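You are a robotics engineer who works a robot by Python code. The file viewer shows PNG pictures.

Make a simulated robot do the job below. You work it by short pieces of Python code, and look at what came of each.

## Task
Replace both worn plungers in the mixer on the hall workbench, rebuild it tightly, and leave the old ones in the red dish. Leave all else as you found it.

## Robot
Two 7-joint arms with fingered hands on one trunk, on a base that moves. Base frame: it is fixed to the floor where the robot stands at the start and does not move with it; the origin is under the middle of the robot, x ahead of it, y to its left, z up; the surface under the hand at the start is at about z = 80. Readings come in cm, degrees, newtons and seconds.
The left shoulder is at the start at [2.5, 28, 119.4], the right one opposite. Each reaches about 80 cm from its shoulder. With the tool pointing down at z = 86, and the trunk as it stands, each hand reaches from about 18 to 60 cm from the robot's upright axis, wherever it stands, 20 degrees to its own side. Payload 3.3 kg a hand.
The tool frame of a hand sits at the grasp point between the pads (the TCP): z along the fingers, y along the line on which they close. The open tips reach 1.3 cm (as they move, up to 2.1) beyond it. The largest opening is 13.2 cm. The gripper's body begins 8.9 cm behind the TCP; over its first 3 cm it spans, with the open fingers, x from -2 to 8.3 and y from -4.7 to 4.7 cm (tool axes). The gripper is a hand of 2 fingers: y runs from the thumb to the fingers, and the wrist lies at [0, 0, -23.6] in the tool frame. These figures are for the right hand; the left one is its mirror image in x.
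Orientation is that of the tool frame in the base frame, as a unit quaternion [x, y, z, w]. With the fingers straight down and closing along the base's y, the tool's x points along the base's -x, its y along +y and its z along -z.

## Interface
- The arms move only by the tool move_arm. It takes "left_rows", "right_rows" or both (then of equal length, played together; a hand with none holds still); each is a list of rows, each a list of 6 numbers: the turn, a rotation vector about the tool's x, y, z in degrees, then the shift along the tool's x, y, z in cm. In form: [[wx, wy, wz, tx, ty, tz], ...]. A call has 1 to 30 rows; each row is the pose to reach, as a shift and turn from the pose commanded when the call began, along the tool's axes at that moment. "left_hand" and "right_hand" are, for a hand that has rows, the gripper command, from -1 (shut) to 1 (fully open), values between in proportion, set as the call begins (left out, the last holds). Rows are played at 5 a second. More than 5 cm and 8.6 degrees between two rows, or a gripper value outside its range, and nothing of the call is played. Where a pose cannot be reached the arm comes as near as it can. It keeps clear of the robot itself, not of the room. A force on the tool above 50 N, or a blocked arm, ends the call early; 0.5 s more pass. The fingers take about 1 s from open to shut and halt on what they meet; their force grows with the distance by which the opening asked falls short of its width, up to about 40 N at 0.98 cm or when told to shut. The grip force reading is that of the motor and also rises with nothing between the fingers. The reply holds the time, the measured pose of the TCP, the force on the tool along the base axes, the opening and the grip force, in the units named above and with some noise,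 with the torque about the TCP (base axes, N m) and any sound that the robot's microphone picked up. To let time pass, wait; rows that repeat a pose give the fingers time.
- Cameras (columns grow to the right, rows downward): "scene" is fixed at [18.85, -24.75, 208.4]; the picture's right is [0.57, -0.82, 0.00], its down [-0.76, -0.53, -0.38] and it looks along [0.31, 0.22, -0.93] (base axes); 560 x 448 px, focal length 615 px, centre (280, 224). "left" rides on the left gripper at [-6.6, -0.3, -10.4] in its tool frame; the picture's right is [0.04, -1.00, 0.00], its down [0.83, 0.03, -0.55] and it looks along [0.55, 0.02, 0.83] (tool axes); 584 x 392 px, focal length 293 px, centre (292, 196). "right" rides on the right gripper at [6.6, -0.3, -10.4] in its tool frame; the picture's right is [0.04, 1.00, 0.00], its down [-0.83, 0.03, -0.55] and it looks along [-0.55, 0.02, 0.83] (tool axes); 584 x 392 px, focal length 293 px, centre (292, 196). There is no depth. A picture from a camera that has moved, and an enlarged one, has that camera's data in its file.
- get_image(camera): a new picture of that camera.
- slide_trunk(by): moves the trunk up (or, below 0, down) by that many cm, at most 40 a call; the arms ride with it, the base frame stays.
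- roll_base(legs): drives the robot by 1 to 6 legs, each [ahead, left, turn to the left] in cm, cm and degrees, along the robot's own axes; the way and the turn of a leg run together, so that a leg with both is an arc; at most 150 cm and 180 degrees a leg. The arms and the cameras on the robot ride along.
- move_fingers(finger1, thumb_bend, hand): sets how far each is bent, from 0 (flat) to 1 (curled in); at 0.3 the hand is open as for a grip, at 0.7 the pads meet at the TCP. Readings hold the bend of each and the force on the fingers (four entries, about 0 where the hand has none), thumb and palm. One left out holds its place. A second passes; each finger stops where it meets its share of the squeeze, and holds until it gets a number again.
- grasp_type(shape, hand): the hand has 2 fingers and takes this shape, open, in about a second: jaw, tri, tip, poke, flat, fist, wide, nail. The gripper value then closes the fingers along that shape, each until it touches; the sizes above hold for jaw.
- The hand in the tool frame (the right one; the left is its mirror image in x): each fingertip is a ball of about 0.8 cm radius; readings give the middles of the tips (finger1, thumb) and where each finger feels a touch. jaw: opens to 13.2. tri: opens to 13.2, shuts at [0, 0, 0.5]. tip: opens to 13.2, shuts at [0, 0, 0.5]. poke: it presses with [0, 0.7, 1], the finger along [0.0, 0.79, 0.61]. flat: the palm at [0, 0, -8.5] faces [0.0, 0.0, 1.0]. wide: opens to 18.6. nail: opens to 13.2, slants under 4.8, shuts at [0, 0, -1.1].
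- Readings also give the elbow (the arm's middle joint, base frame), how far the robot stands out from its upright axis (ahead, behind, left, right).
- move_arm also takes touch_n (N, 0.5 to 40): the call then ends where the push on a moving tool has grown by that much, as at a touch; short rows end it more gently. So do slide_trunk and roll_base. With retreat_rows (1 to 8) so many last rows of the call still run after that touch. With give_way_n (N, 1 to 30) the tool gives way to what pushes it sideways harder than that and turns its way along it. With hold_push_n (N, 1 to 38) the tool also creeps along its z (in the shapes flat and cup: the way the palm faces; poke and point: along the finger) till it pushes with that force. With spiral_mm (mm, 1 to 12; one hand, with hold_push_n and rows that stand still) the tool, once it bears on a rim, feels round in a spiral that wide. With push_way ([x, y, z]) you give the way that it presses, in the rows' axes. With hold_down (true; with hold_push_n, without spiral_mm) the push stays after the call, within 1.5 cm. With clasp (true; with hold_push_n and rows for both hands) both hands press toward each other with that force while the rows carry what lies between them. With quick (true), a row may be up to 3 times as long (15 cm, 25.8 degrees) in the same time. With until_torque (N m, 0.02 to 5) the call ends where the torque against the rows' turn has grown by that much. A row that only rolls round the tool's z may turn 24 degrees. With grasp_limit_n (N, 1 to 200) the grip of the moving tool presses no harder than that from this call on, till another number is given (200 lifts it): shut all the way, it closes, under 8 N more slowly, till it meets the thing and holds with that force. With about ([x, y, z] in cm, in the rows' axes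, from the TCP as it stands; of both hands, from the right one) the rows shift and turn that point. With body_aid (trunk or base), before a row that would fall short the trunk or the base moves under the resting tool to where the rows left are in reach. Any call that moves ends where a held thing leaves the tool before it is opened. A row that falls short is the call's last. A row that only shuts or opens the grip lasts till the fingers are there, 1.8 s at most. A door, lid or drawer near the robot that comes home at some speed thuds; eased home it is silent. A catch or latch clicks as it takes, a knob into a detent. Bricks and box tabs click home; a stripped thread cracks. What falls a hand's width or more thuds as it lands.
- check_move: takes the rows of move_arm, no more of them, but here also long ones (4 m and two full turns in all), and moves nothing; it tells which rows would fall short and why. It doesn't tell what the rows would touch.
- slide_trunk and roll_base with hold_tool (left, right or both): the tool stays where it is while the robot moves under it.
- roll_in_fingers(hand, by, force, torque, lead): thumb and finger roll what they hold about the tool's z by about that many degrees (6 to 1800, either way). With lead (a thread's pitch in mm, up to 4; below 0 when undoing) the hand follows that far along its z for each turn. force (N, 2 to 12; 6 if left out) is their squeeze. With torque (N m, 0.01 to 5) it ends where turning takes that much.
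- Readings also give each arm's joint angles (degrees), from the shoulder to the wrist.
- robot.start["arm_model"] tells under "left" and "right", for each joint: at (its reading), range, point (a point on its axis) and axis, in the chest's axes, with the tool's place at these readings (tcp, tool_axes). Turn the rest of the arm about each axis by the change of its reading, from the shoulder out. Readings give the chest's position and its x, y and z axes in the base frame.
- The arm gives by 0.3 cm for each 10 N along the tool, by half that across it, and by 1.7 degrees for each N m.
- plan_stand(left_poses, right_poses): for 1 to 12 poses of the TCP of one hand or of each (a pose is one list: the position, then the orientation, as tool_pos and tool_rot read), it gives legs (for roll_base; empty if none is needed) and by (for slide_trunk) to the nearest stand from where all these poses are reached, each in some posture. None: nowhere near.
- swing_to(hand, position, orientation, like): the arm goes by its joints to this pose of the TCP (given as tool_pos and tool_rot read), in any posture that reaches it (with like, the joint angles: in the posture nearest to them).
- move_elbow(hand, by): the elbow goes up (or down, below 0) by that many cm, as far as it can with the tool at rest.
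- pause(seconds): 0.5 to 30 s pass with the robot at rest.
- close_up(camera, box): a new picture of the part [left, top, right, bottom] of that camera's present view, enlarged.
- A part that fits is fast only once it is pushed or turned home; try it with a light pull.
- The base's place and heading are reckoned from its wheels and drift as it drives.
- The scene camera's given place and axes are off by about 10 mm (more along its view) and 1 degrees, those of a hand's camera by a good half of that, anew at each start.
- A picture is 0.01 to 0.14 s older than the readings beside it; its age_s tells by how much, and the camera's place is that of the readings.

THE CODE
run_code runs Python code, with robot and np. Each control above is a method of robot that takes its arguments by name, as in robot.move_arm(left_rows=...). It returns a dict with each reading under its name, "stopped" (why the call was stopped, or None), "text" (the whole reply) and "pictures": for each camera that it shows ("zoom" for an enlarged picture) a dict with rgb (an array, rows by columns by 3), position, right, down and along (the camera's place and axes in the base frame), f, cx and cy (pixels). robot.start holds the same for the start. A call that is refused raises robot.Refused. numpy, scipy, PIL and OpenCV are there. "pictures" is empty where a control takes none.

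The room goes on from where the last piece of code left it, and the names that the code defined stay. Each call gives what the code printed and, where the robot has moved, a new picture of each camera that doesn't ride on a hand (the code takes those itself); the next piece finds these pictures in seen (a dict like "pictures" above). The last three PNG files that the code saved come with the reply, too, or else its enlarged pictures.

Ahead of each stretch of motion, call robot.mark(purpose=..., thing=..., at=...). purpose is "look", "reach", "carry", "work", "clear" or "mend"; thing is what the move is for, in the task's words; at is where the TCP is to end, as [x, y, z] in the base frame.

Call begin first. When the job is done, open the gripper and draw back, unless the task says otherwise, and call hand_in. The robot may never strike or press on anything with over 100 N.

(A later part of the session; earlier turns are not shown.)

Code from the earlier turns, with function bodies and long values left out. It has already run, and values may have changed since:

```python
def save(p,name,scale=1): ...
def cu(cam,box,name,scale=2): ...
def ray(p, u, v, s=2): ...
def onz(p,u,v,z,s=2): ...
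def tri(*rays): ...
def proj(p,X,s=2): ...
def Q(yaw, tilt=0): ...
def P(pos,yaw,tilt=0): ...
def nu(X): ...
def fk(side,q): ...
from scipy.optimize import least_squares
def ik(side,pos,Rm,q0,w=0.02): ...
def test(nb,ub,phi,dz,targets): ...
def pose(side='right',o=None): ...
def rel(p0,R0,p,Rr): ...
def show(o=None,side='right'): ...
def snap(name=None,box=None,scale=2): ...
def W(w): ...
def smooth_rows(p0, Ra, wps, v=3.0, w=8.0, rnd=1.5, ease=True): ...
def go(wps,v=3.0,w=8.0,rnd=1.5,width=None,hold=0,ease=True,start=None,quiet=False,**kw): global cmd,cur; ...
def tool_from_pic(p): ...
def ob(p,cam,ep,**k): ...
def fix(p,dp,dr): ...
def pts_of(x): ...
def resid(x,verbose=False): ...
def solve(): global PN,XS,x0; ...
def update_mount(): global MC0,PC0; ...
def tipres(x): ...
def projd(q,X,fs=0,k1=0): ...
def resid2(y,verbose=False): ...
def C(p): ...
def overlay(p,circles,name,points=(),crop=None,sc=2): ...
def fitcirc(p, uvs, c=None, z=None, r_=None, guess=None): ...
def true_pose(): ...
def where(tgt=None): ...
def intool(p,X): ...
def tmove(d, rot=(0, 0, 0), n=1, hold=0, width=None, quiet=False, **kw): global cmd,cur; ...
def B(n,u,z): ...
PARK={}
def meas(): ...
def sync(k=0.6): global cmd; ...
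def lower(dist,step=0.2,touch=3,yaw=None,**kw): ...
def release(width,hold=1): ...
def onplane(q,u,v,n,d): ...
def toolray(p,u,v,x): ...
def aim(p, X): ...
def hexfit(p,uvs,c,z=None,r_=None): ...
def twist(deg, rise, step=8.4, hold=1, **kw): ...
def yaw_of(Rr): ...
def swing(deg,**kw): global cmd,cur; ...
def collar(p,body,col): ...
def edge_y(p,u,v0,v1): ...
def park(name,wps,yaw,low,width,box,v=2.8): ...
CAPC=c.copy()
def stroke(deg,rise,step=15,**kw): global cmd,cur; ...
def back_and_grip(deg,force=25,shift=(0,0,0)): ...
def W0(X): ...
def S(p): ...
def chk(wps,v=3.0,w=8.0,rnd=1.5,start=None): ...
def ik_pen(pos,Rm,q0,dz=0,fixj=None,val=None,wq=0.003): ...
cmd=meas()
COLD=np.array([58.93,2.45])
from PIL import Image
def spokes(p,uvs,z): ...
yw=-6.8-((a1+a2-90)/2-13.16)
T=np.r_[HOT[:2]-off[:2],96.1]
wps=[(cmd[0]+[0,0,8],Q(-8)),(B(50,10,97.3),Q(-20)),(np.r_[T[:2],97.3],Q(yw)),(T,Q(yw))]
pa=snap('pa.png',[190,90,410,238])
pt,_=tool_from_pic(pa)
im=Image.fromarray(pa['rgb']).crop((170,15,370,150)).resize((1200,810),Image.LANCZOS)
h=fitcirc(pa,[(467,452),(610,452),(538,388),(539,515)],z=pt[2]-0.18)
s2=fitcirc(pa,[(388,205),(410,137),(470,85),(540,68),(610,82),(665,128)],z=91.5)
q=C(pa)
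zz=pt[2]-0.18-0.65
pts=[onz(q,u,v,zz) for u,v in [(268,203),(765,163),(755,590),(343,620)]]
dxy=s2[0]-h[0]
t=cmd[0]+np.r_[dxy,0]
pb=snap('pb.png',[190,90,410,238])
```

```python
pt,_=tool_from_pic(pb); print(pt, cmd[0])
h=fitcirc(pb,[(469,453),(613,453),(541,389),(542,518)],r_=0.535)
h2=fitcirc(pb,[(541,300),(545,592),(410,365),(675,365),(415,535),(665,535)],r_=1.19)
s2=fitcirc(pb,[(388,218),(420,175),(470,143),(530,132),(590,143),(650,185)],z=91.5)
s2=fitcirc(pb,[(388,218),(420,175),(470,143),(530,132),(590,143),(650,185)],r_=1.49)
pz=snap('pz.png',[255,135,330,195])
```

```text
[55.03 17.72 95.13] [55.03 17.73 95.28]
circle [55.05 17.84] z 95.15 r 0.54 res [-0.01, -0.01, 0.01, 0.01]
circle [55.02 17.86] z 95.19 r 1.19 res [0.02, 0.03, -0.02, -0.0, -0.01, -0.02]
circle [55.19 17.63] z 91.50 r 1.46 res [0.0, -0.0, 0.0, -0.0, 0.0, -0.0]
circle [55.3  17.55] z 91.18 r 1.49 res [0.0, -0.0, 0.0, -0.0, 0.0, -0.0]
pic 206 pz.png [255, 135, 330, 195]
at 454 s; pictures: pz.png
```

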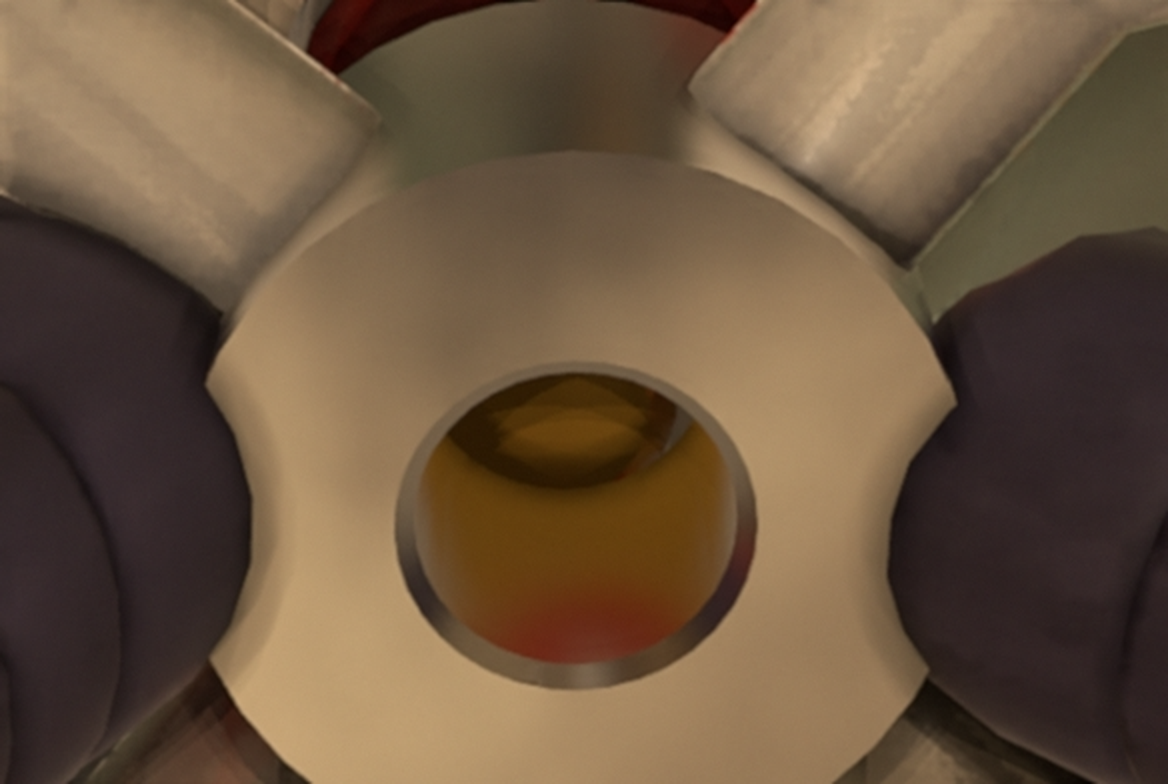

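```python
im=np.array(Image.fromarray(pz['rgb']).crop((190,170,390,270)).resize((1200,600),Image.LANCZOS)).astype(float)
im=np.clip(im*2.3,0,255).astype(np.uint8); Image.fromarray(im).save('z.png')
print(pz['rgb'].shape,pz['f'],pz['cx'],pz['cy'])
```

```text
(392, 584, 3) 1911.9 288.7 398.5
at 454 s; pictures: z.png
```

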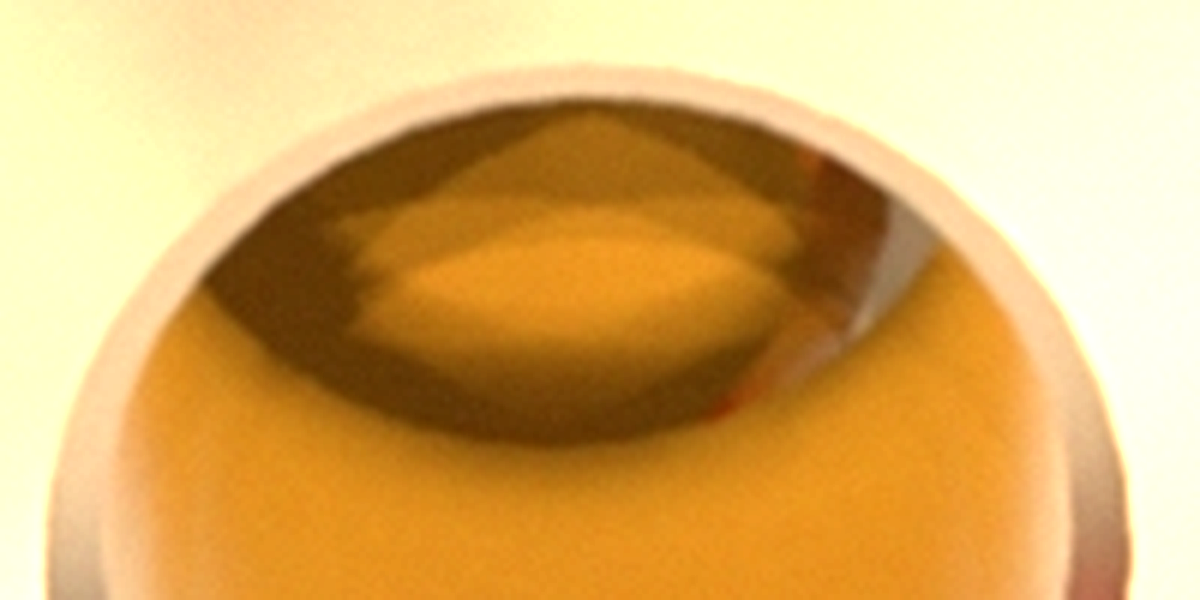

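```python
cv=lambda L:[((190+x/6)*2,(170+y/6)*2) for x,y in L]
pt,_=tool_from_pic(pz); print(pt)
hb=fitcirc(pz,cv([(205,285),(300,375),(420,425),(550,447),(700,422),(840,350),(940,240)]),z=93.88)
hb2=fitcirc(pz,cv([(205,285),(300,375),(420,425),(550,447),(700,422),(840,350),(940,240)]),r_=0.475)
ht=fitcirc(pz,[(396,527),(757,523),(577,361),(577,689)],r_=0.535)
ht2=fitcirc(pz,[(415,520),(737,517),(577,373),(577,664)],r_=0.475)
q=C(pz)
for L,z,r in ((cv([(810,160),(815,230),(790,310),(750,365),(710,415)]),93.75,0.34),(cv([(892,205),(880,260),(850,330)]),93.65,0.44)):
    P_=np.array([onz(q,u,v,z)[:2] for u,v in L])
    s=least_squares(lambda c:np.linalg.norm(P_-c,axis=1)-r,hb[0]+np.array([0.0,-0.1])); print(s.x,s.fun.round(3))
```

```text
[55.03 17.72 95.13]
circle [55.09 17.77] z 93.88 r 0.47 res [-0.0, 0.0, -0.0, 0.0, -0.0, -0.0, 0.0]
circle [55.1  17.77] z 93.86 r 0.47 res [-0.0, 0.0, -0.0, 0.0, -0.0, -0.0, 0.0]
circle [54.94 17.92] z 95.37 r 0.54 res [-0.01, -0.01, 0.01, 0.01]
circle [54.92 17.94] z 95.37 r 0.47 res [-0.01, -0.01, 0.01, 0.01]
[55.26 17.59] [ 0.    0.   -0.   -0.01  0.01]
[55.26 17.58] [ 0. -0.  0.]
at 454 s; pictures: none, as the robot has not moved
```

```python
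t=cmd[0]+np.r_[0.19,-0.21,0]
go([(t+[0,0,0.1],Q(yw)),(np.r_[t[:2],92.7],Q(yw))],v=0.25,rnd=0.05,ease=False,touch_n=4)
pb=snap('pb.png',[190,90,410,238])
```

```text
t 456.8 stop: stopped in row 12 (right hand): the force on the tool changed by as much as was asked; the commanded pose now lies on the row's line, as far along as the tool got | pos [55.22 17.57 93.23] yaw -37.1 z [-0.003, 0.003, -1.0] F [0.2, 1.9, 0.3] M [0.03, -0.03, -0.01] w 1.85 gf 12.3 tips [[-0.03, 1.78, 0.52], [0.0, -1.58, 0.48]] ff [12.1, 0.1, 0.0, 0.1, 10.9, 0.0] q [111.9, 20.4, -122.9, 74.7, -69.8, 24.9, 138.6]
   >> right joints allow a turn about the tool's z of: [40.0, -320.0]
   >> stopped in row 12 (right hand): the force on the tool changed by as much as was asked; the commanded pose now lies on the row's line, as far along as the tool got
    err [0.   0.05 0.53] [ 0.18  0.18 -0.11] rows 12
pic 207 pb.png [190, 90, 410, 238]
at 457 s; pictures: scene, pb.png
```

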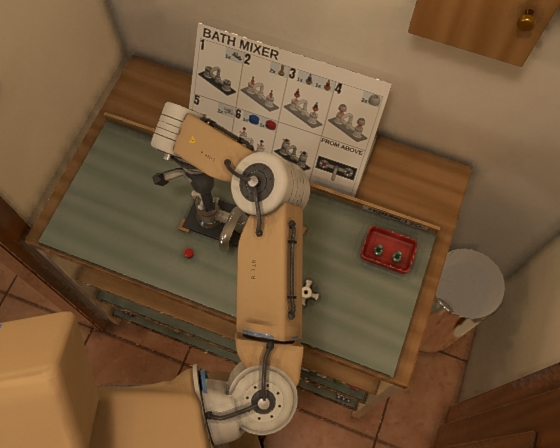

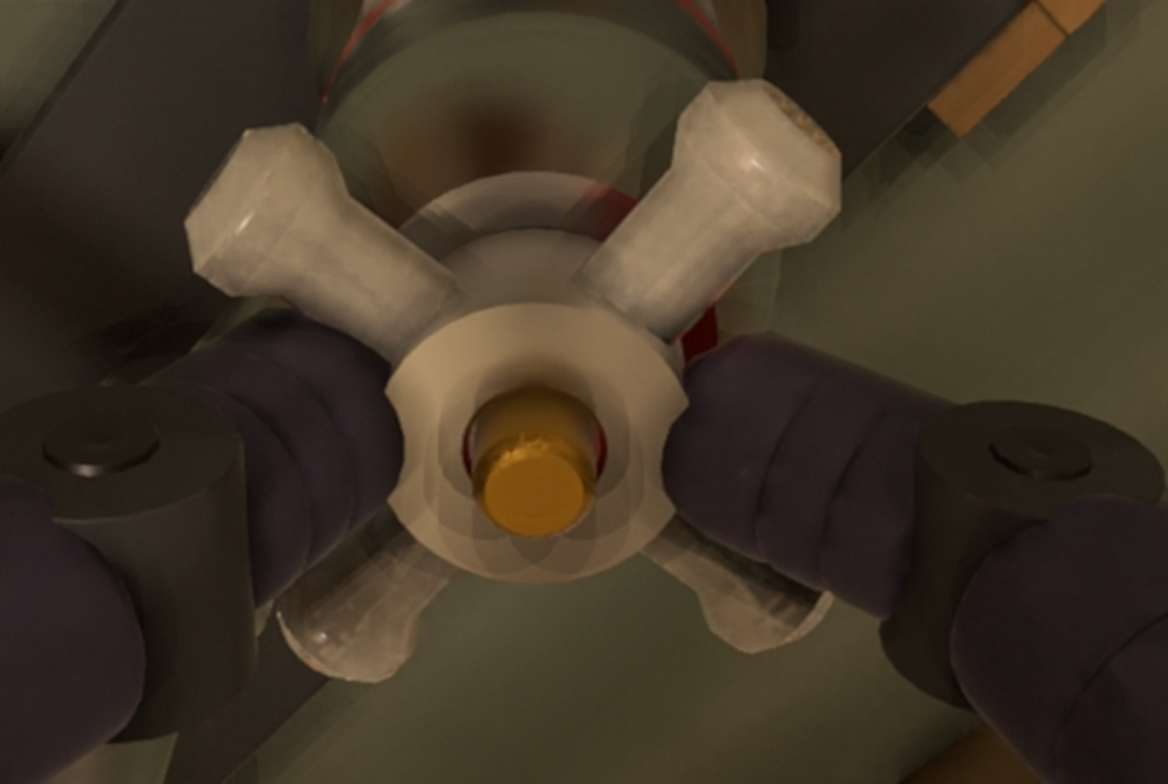

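```python
pt,_=tool_from_pic(pb); print(pt)
h=fitcirc(pb,[(535,302),(537,582),(405,365),(667,365),(415,533),(660,533)],r_=1.19)
s=fitcirc(pb,[(481,493),(586,493),(533,449),(533,536)],r_=0.34)
q=C(pb); zz=h[1]-0.65
pts=[onz(q,u,v,zz) for u,v in [(265,203),(760,163),(755,590),(343,618)]]
print(np.round(pts,2), np.degrees(np.arctan2(*(pts[2]-pts[0])[[1,0]])),np.degrees(np.arctan2(*(pts[1]-pts[3])[[1,0]])))
cp=PARK['handle_cold'][0]
wps=[(np.r_[cmd[0][:2],99.3],Q(-35)),(B(53,-6,99.8),Q(-32)),(B(50.5,-18,97),Q(-32)),(np.r_[cp[:2],90],Q(-32)),(np.r_[cp[:2],85.3],Q(-32))]
print(nu(cp)); print(chk(wps,v=3.5,w=8,rnd=2))
```

```text
[55.23 17.5  93.31]
circle [55.3  17.55] z 93.11 r 1.19 res [0.01, -0.01, -0.0, -0.01, 0.0, 0.01]
circle [54.93 17.78] z 94.47 r 0.34 res [0.01, 0.01, -0.01, -0.01]
[[52.79 16.92 92.46]
 [54.6  20.   92.46]
 [57.75 18.07 92.46]
 [55.97 15.05 92.46]] 13.016125297743384 105.45616646403836
[ 48.98 -21.6   82.57]
13 every row is in reach
True
at 457 s; pictures: scene
```

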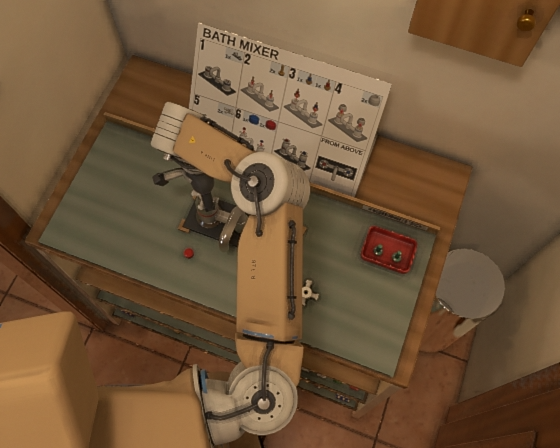

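```python
sync()
robot.mark(purpose="clear",thing="hot handle",at=[55.2,17.5,99])
release(3.8)
wps[0]=(np.r_[cmd[0][:2],99.3],Q(-36.5))
robot.mark(purpose="reach",thing="cold handle",at=[float(cp[0]),float(cp[1]),82.8])
go(wps,v=3.5,w=8,rnd=2)
pa=snap('pa.png',[190,90,410,238])
```

```text
t 458.1 stop: None | pos [55.1  17.42 93.17] yaw -37.2 z [-0.001, 0.004, -1.0] F [0.1, -0.3, -0.1] M [0.0, 0.01, 0.03] w 3.77 gf 0.0 tips [[-0.04, 2.7, 0.45], [0.06, -2.78, 0.49]] ff [0.1, 0.0, 0.0, 0.1, 0.0, 0.0] q [111.8, 20.5, -122.8, 75.0, -69.9, 24.8, 138.8]
   >> right joints allow a turn about the tool's z of: [40.0, -320.0]
t 461.8 stop: None | pos [52.78 -9.96 85.29] yaw -31.8 z [0.005, -0.004, -1.0] F [-1.0, 0.1, -0.5] M [0.01, 0.01, -0.01] w 3.74 gf 0.1 tips [[-0.04, 2.7, 0.45], [0.06, -2.78, 0.49]] ff [0.0, 0.0, 0.0, 0.0, 0.0, 0.0] q [115.3, 75.0, -130.5, 128.0, -72.8, -6.2, 130.0]
   >> right joints allow a turn about the tool's z of: [40.0, -300.0]
    err [ 0.17 -0.08 -0.01] [-0.2 -0.3  0.2] rows 13
pic 209 pa.png [190, 90, 410, 238]
at 462 s; pictures: scene, pa.png
```

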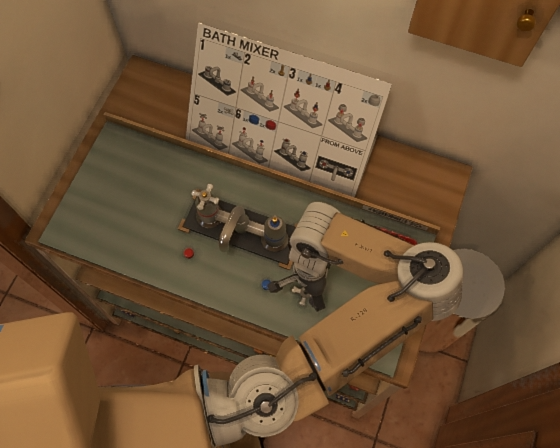

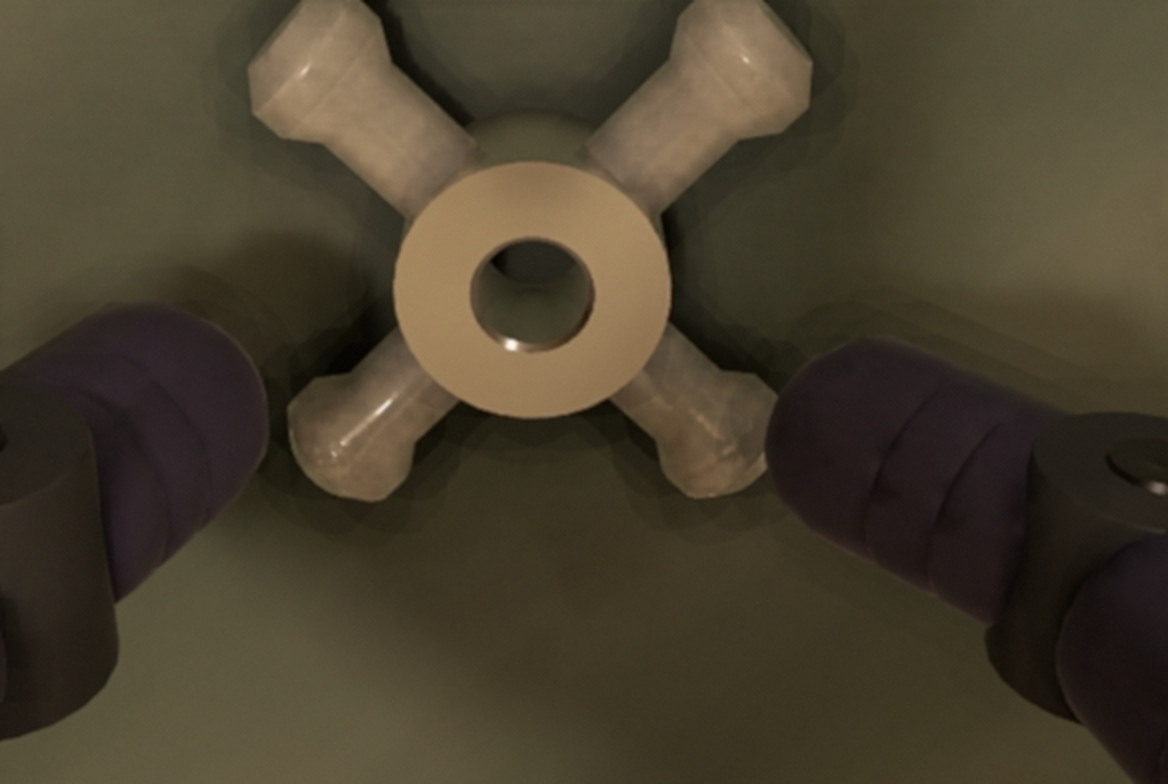

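```python
c=fitcirc(pa,[(394,290),(671,290),(532,161),(533,418)],z=82.65); print(c)
q=C(pa)
pts=[onz(q,u,v,82.0) for u,v in [(318,65),(742,62),(718,437),(350,438)]]
print(np.degrees(np.arctan2(*(pts[2]-pts[0])[[1,0]])),np.degrees(np.arctan2(*(pts[1]-pts[3])[[1,0]])))
t=aim(pa,np.r_[c[0],82.7]); print(t, intool(pa,np.r_[c[0],82.7])); t[2]=82.75
go([(np.r_[t[:2],84.3],Q(-32)),(t,Q(-32))],v=1.0,rnd=0.5,touch_n=5)
tmove([0,0,0],hold=1,width=0,grasp_limit_n=12)
pa=snap('pa.png',[190,90,410,238])
```

```text
circle [52.69 -9.93] z 82.65 r 1.20 res [-0.0, -0.0, 0.0, 0.0]
(array([52.69, -9.93]), 82.65, np.float64(1.204257492259336))
15.10740306437168 105.56672793046364
[52.49 -9.77 82.76] [0.16 0.03 2.54]
t 463.2 stop: None | pos [52.62 -9.84 82.7 ] yaw -31.8 z [0.005, -0.004, -1.0] F [0.9, 0.5, 1.0] M [0.04, 0.02, -0.04] w 3.74 gf 0.0 tips [[-0.04, 2.7, 0.45], [0.06, -2.78, 0.49]] ff [0.1, 0.1, 0.0, 0.1, 0.1, 0.1] q [107.0, 74.1, -127.4, 125.7, -69.4, -9.7, 128.4]
   >> right joints allow a turn about the tool's z of: [40.0, -300.0]
    err [ 0.13 -0.07 -0.05] [-0.2 -0.3  0.2] rows 4
t 464.6 stop: None | pos [52.63 -9.84 82.7 ] yaw -31.8 z [0.005, -0.004, -1.0] F [1.1, 0.1, 0.2] M [-0.01, -0.02, 0.02] w 1.91 gf 11.7 tips [[0.01, 1.8, 0.52], [-0.04, -1.73, 0.4]] ff [10.9, 0.0, 0.1, 0.0, 11.1, 0.0] q [107.1, 74.2, -127.4, 125.7, -69.3, -9.7, 128.4]
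   >> right joints allow a turn about the tool's z of: [40.0, -300.0]
pic 210 pa.png [190, 90, 410, 238]
at 465 s; pictures: scene, pa.png
```

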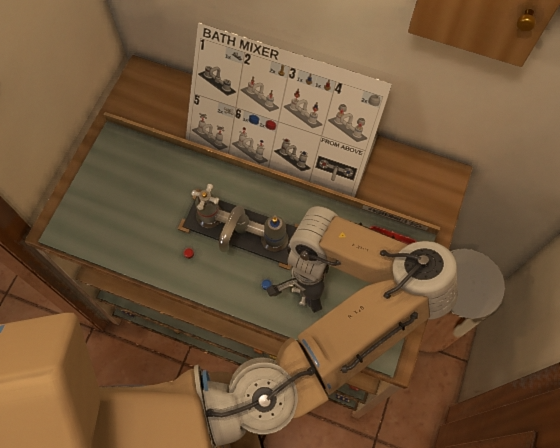

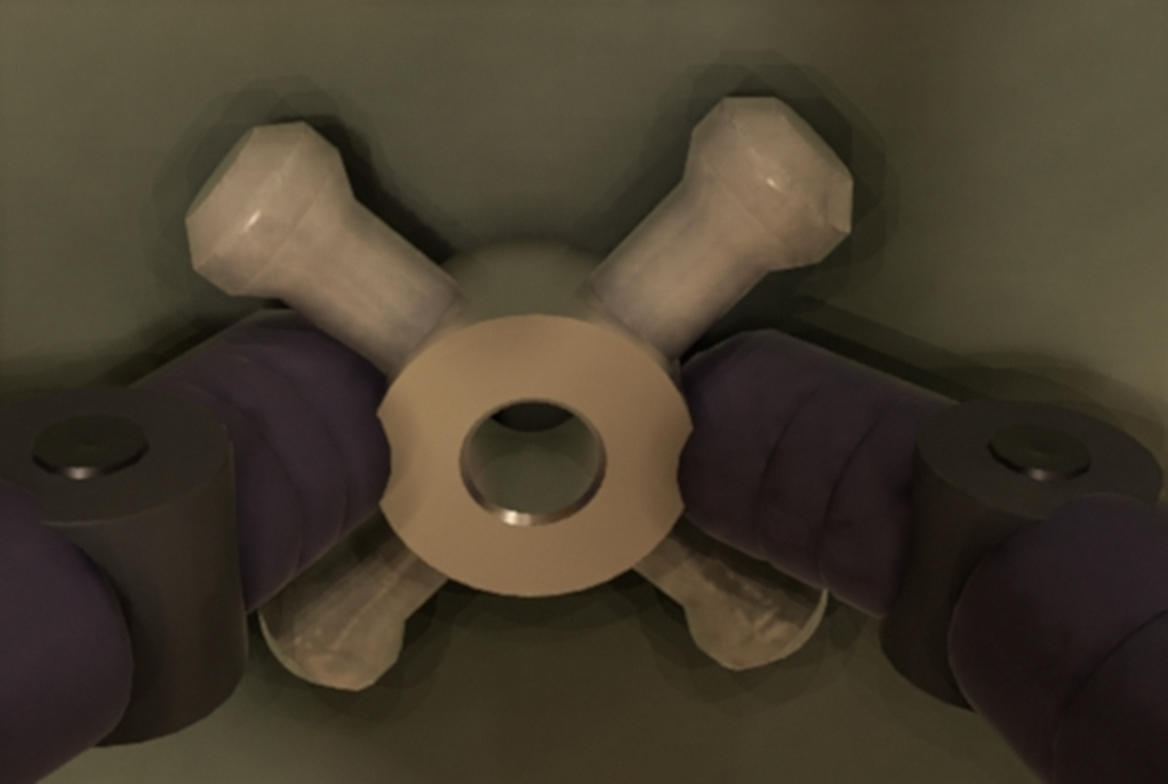

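```python
q=C(pa); pt,_=tool_from_pic(pa); print(pt)
pts=[onz(q,u,v,82.0) for u,v in [(267,203),(770,177),(750,602),(333,625)]]
a1=np.degrees(np.arctan2(*(pts[2]-pts[0])[[1,0]]));a2=np.degrees(np.arctan2(*(pts[1]-pts[3])[[1,0]]));print(a1,a2)
c=fitcirc(pa,[(461,462),(607,462),(533,398),(534,526)],z=82.65); hin=intool(pa,np.r_[c[0],82.65]); print(hin)
c2=fitcirc(pa,[(461,462),(607,462),(533,398),(534,526)],r_=0.535); print(intool(pa,np.r_[c2[0],c2[1]]))
yw=-31.8-((a1+a2-90)/2-13.9); print(yw)
off=Q(yw).apply(hin); print(off)
T=np.r_[COLD[:2]-off[:2],95.55]
wps=[(cmd[0]+[0,0,8],Q(-32)),(B(53,-17.5,97),Q(-34)),(np.r_[T[:2],97.2],Q(yw)),(T,Q(yw))]
ok=chk(wps,v=2.5,w=8,rnd=1.5)
if ok:
    robot.mark(purpose="carry",thing="cold handle",at=[float(T[0]),float(T[1]),93.1])
    go(wps,v=2.5,w=8,rnd=1.5)
    pa=snap('pa.png',[190,90,410,238]); pz=snap('pz.png',[255,135,330,195])
```

```text
[52.72 -9.87 82.75]
16.702019962876395 109.21003428970609
circle [52.82 -9.87] z 82.65 r 0.55 res [-0.0, -0.0, 0.0, 0.0]
[-0.09  0.06  0.1 ]
circle [52.71 -9.8 ] z 82.88 r 0.54 res [-0.0, -0.0, 0.0, 0.0]
[ 0.05  0.06 -0.13]
-35.85602712629124
[ 0.1 -0.  -0.1]
12 every row is in reach
t 467.5 stop: None | pos [58.88  2.4  95.47] yaw -35.6 z [0.006, 0.0, -1.0] F [1.0, -0.4, -0.5] M [0.0, 0.0, -0.02] w 1.83 gf 12.5 tips [[0.01, 1.8, 0.52], [0.0, -1.76, 0.51]] ff [11.5, 0.0, 0.0, 0.0, 11.6, 0.1] q [125.1, 48.6, -127.7, 102.0, -74.6, 18.3, 132.6]
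   >> right joints allow a turn about the tool's z of: [40.0, -310.0]
    err [ 0.05 -0.05 -0.08] [ 0.   -0.36  0.22] rows 12
pic 211 pa.png [190, 90, 410, 238]
pic 212 pz.png [255, 135, 330, 195]
at 467 s; pictures: scene, pa.png, pz.png
```

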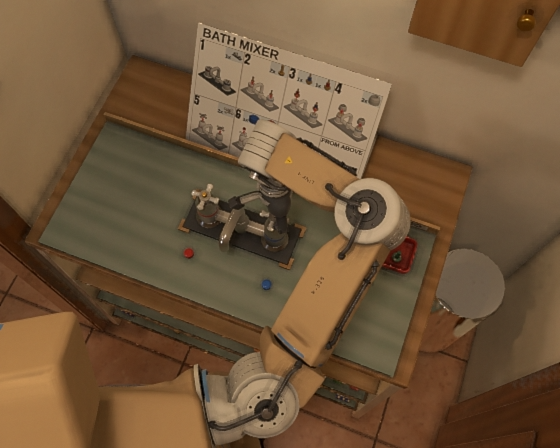

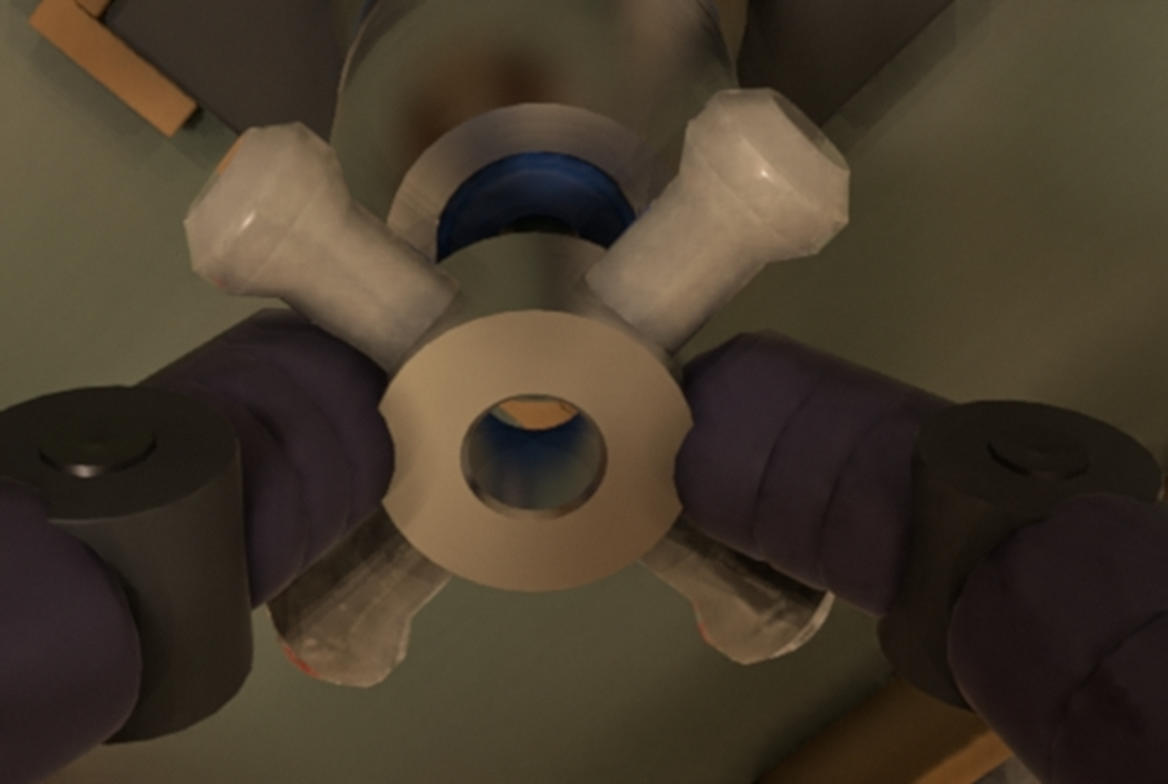

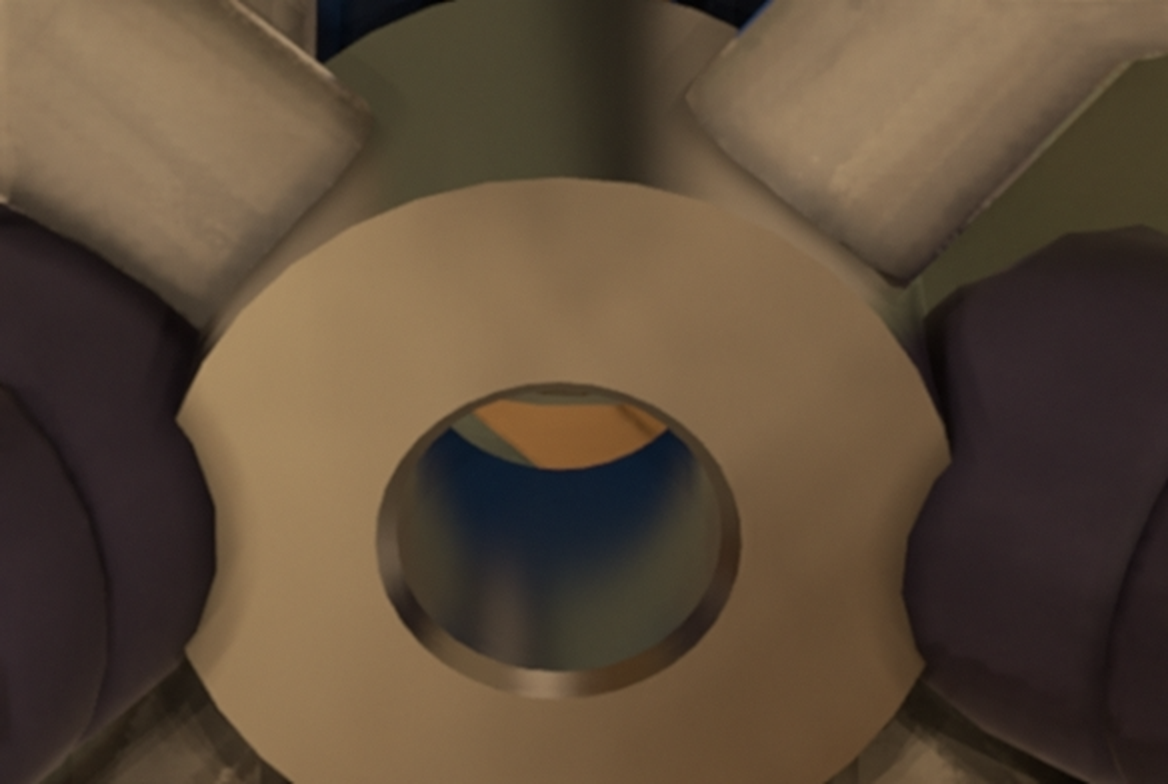

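```python
pt,_=tool_from_pic(pa); print(pt,tool_from_pic(pz)[0],cmd[0])
ring=[(388,222),(402,180),(440,137),(490,110),(540,102),(590,111),(640,140),(670,168)]
fitcirc(pa,ring,r_=1.49); fitcirc(pa,ring,z=91.35);fitcirc(pa,ring,z=91.5)
ht=fitcirc(pz,[(377,540),(741,540),(560,382),(558,698)],r_=0.535)
ht2=fitcirc(pz,[(377,540),(741,540),(560,382),(558,698)],z=pt[2]-0.03)
hb=fitcirc(pz,[(451,427),(490,454),(525,466),(560,470),(600,465),(640,449),(668,428)],r_=0.475)
hb2=fitcirc(pz,[(451,427),(490,454),(525,466),(560,470),(600,465),(640,449),(668,428)],z=pt[2]-0.03-1.3)
im=np.array(Image.fromarray(pz['rgb']).crop((190,170,390,270)).resize((1200,600),Image.LANCZOS)).astype(float)
im=np.clip(im*2.0,0,255).astype(np.uint8); Image.fromarray(im).save('z.png')
im=Image.fromarray(pa['rgb']).crop((170,15,370,150)).resize((1200,810),Image.LANCZOS); Image.fromarray(np.clip(np.array(im)*1.8,0,255).astype(np.uint8)).save('z2.png')
```

```text
[58.78  2.29 95.45] [58.78  2.29 95.45] [58.83  2.45 95.55]
circle [58.96  2.3 ] z 91.26 r 1.49 res [-0.01, 0.01, -0.0, 0.0, 0.01, -0.0, -0.02, 0.01]
circle [58.93  2.32] z 91.35 r 1.48 res [-0.01, 0.01, -0.0, 0.0, 0.01, -0.0, -0.02, 0.01]
circle [58.88  2.35] z 91.50 r 1.46 res [-0.01, 0.01, -0.0, 0.0, 0.01, -0.0, -0.02, 0.01]
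circle [58.73  2.4 ] z 95.60 r 0.54 res [-0.0, -0.0, 0.0, 0.0]
circle [58.82  2.34] z 95.42 r 0.55 res [-0.0, -0.0, 0.0, 0.0]
circle [58.71  2.42] z 94.34 r 0.47 res [0.0, -0.0, -0.0, 0.0, 0.0, 0.0, -0.0]
circle [58.8   2.35] z 94.12 r 0.48 res [0.0, -0.0, -0.0, 0.0, 0.0, 0.0, -0.0]
at 467 s; pictures: z.png, z2.png
```

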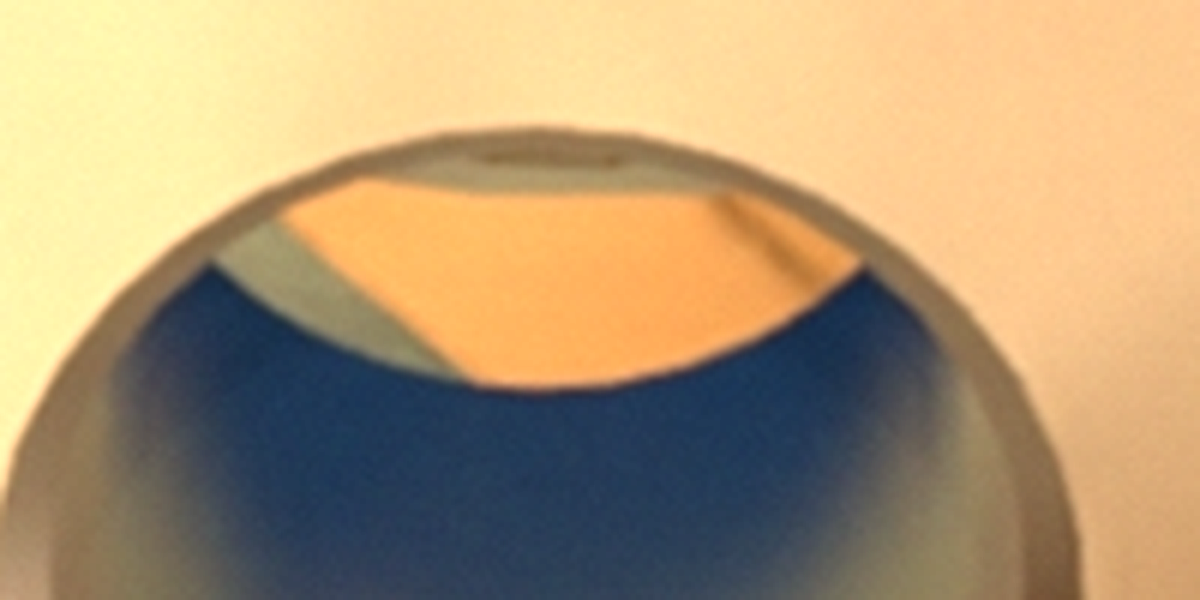

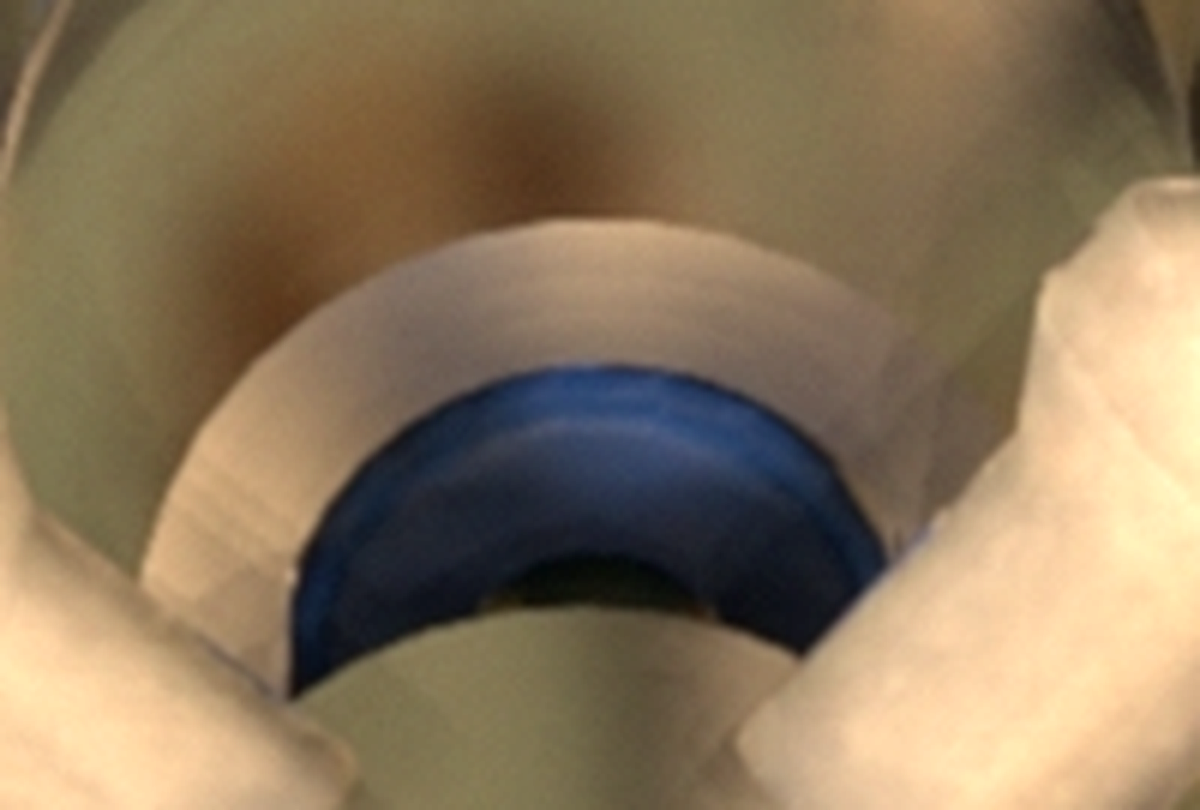

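```python
q=C(pz); far=-Q(yw).apply([1,0,0])[:2]; print(far)
u,v=cv([(550,168)])[0]
for z,r in ((93.75,0.35),(93.64,0.44)):
    print(onz(q,u,v,z)[:2]-r*far)
cv2=lambda L:[((170+x/6)*2,(15+y/6)*2) for x,y in L]
col=cv2([(293,680),(305,570),(360,478),(470,400),(600,365),(720,392),(830,470),(885,560)])
for z in (91.3,91.45): fitcirc(pa,col,z=z)
```

```text
[ 0.81 -0.59]
[58.86  2.34]
[58.84  2.36]
circle [58.92  2.32] z 91.30 r 0.98 res [0.0, 0.0, -0.0, -0.01, 0.01, 0.0, -0.0, -0.0]
circle [58.87  2.36] z 91.45 r 0.97 res [0.0, 0.0, -0.0, -0.01, 0.01, 0.0, -0.0, -0.0]
at 467 s; pictures: none, as the robot has not moved
```

```python
t=cmd[0]+np.r_[0.08,-0.03,0]
go([(t+[0,0,-0.1],Q(yw)),(np.r_[t[:2],92.6],Q(yw))],v=0.25,rnd=0.05,ease=False,touch_n=4)
pb=snap('pb.png',[190,90,410,238])
```

```text
t 470.4 stop: stopped in row 12 (right hand): the force on the tool changed by as much as was asked; the commanded pose now lies on the row's line, as far along as the tool got | pos [58.91  2.51 93.16] yaw -35.6 z [0.006, 0.0, -1.0] F [-0.5, -0.4, 0.0] M [-0.01, 0.02, 0.02] w 1.87 gf 12.2 tips [[0.01, 1.8, 0.52], [0.0, -1.76, 0.51]] ff [11.9, 0.1, 0.0, 0.0, 12.9, 0.1] q [121.2, 49.0, -127.8, 101.6, -72.0, 15.2, 132.6]
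   >> right joints allow a turn about the tool's z of: [40.0, -310.0]
   >> stopped in row 12 (right hand): the force on the tool changed by as much as was asked; the commanded pose now lies on the row's line, as far along as the tool got
    err [0.   0.09 0.56] [ 0.   -0.36  0.22] rows 12
pic 213 pb.png [190, 90, 410, 238]
at 470 s; pictures: scene, pb.png
```

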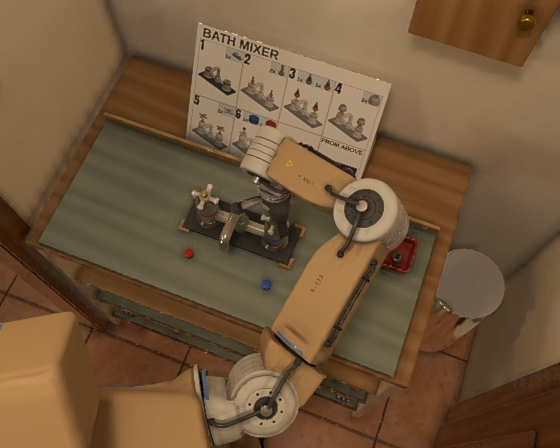

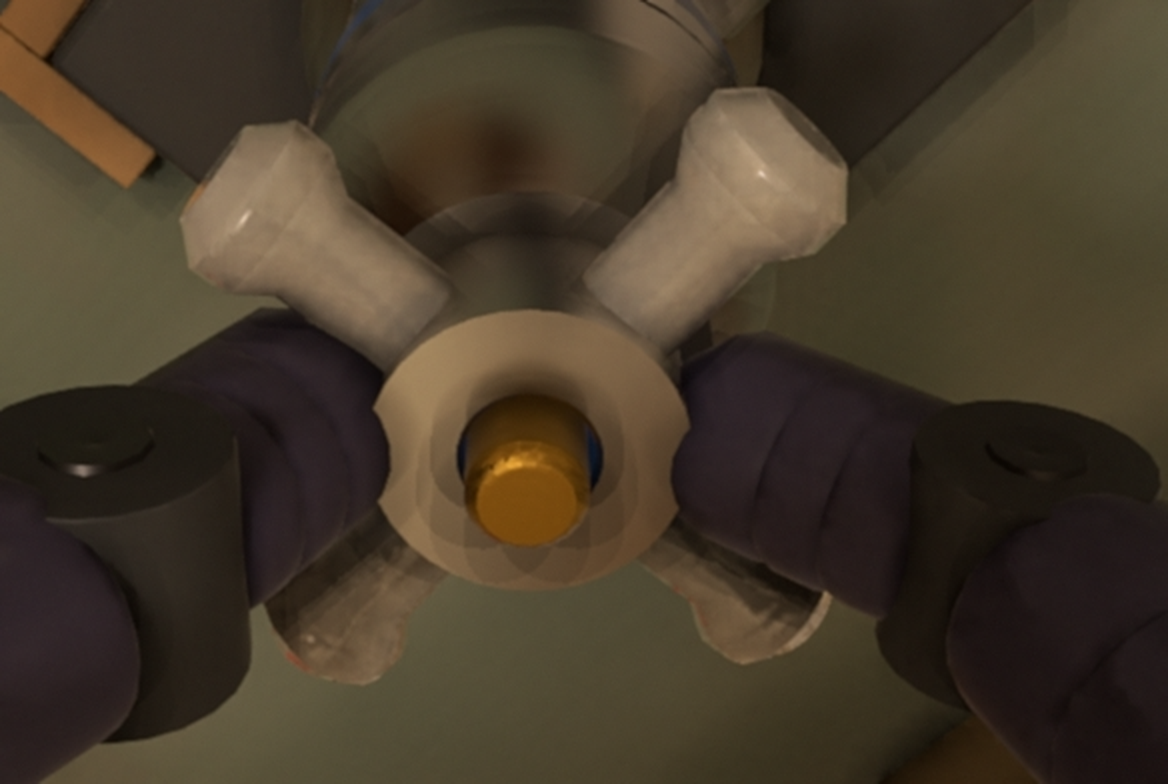

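```python
sync()
robot.mark(purpose="clear",thing="cold handle",at=[58.9,2.45,96.8])
release(3.7)
wps=[(np.r_[cmd[0][:2],97],Q(yw)),(B(50,-13.3,96.5),Q(0)),(np.r_[CAPC[:2],91],Q(13)),(np.r_[CAPC[:2],85.3],Q(13))]
if chk(wps,v=3,w=8,rnd=1.5):
    robot.mark(purpose="reach",thing="blue cap",at=[float(CAPC[0]),float(CAPC[1]),82.7])
    go(wps,v=3,w=8,rnd=1.5)
    pa=snap('pa.png',[190,90,410,238])
```

```text
t 471.6 stop: None | pos [58.91  2.45 92.99] yaw -35.6 z [0.006, 0.0, -1.0] F [-0.5, 0.6, 0.0] M [0.02, 0.0, -0.02] w 3.7 gf 0.1 tips [[0.03, 2.67, 0.6], [-0.04, -2.62, 0.55]] ff [0.0, 0.1, 0.0, 0.0, 0.0, 0.0] q [121.1, 49.1, -127.8, 101.8, -72.0, 15.1, 132.8]
   >> right joints allow a turn about the tool's z of: [40.0, -310.0]
11 every row is in reach
t 474.3 stop: None | pos [49.55 -2.   85.16] yaw 12.7 z [0.0, -0.004, -1.0] F [0.1, 0.3, 0.1] M [0.01, 0.01, -0.01] w 3.68 gf 0.1 tips [[0.03, 2.67, 0.6], [-0.04, -2.62, 0.55]] ff [0.0, 0.2, 0.0, 0.0, 0.0, 0.1] q [108.5, 55.3, -125.7, 126.8, -67.2, -4.8, 102.9]
   >> right joints allow a turn about the tool's z of: [70.0, -270.0]
    err [ 0.07 -0.03 -0.14] [-0.23 -0.03 -0.26] rows 11
pic 215 pa.png [190, 90, 410, 238]
at 474 s; pictures: scene, pa.png
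```

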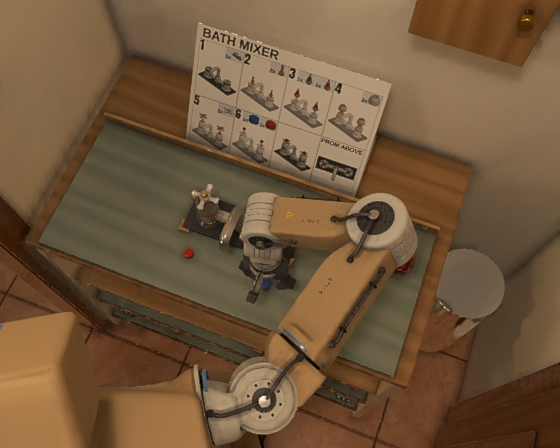

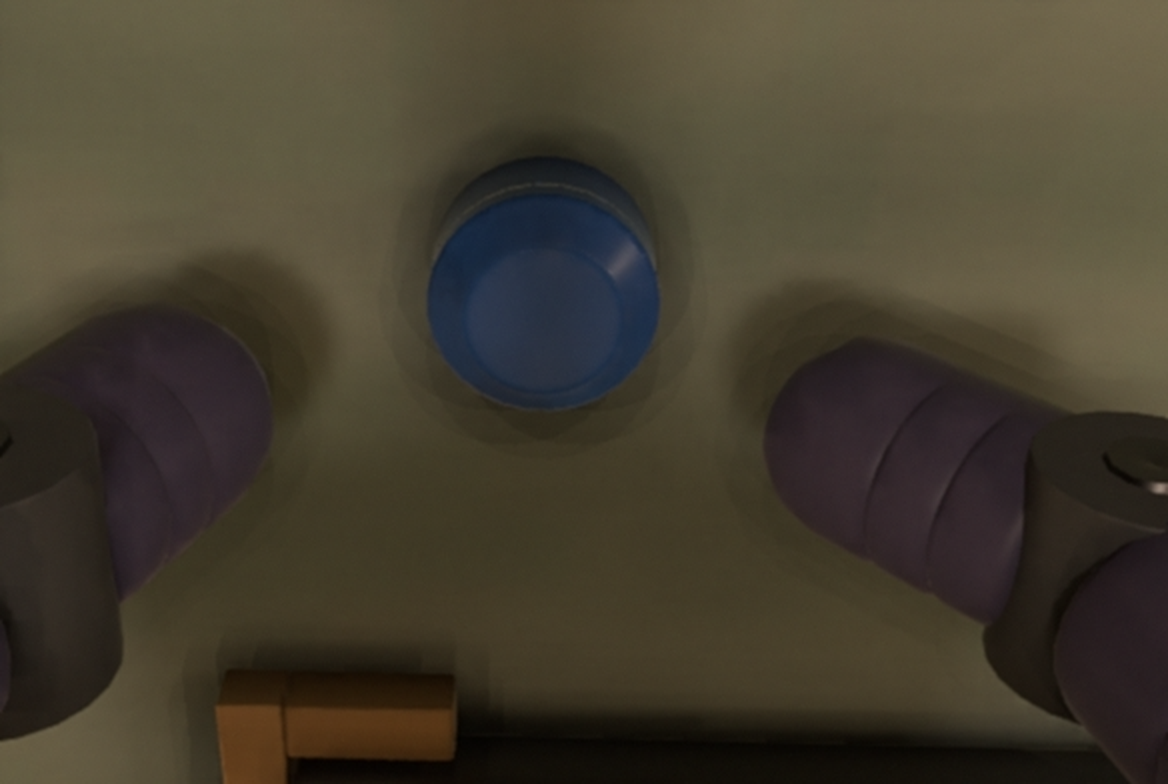

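```python
pt,_=tool_from_pic(pa); print(pt,cmd[0])
rim=[(427,300),(660,302),(543,194),(543,410)]
c=fitcirc(pa,rim,z=82.3); c_=fitcirc(pa,rim,r_=1.04)
top=fitcirc(pa,[(468,320),(620,320),(544,249),(544,391)],z=82.55)
X=np.r_[c[0],82.65]; t=aim(pa,X); print(t,intool(pa,X))
```

```text
[49.43 -2.01 85.17] [49.48 -1.97 85.3 ]
circle [49.46 -1.87] z 82.30 r 1.04 res [-0.0, -0.0, 0.0, 0.0]
circle [49.45 -1.88] z 82.31 r 1.04 res [-0.0, -0.0, 0.0, 0.0]
circle [49.49 -1.86] z 82.55 r 0.67 res [-0.01, -0.01, 0.01, 0.01]
[49.51 -1.83 82.78] [-0.06  0.13  2.52]
at 474 s; pictures: none, as the robot has not moved
```

```python
t[2]=82.74
go([(np.r_[t[:2],84.2],Q(13)),(t,Q(13))],v=1.0,rnd=0.5,touch_n=4)
tmove([0,0,0],hold=1,width=0,grasp_limit_n=16)
pa=snap('pa.png',[190,90,410,238])
```

```text
t 475.9 stop: None | pos [49.6  -1.87 82.64] yaw 12.7 z [0.002, -0.002, -1.0] F [1.0, 1.2, 1.0] M [0.03, -0.01, -0.03] w 3.7 gf 0.0 tips [[0.03, 2.67, 0.6], [-0.04, -2.62, 0.55]] ff [1.3, 0.1, 0.1, 0.1, 0.2, 0.1] q [101.3, 55.3, -122.7, 123.7, -66.3, -8.7, 100.3]
   >> right joints allow a turn about the tool's z of: [70.0, -270.0]
    err [ 0.09 -0.04 -0.1 ] [-0.1  -0.13 -0.26] rows 4
t 476.8 stop: None | pos [49.59 -1.92 82.65] yaw 12.7 z [0.003, -0.006, -1.0] F [-0.9, -1.1, 3.6] M [-0.01, 0.01, 0.03] w 1.77 gf 3.0 tips [[0.07, 1.86, 0.48], [0.03, -1.67, 0.55]] ff [3.7, 0.1, 0.0, 0.0, 3.4, 0.0] q [101.4, 55.2, -122.8, 123.7, -66.5, -8.6, 100.5]
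   >> right joints allow a turn about the tool's z of: [70.0, -270.0]
pic 216 pa.png [190, 90, 410, 238]
at 477 s; pictures: scene, pa.png
```

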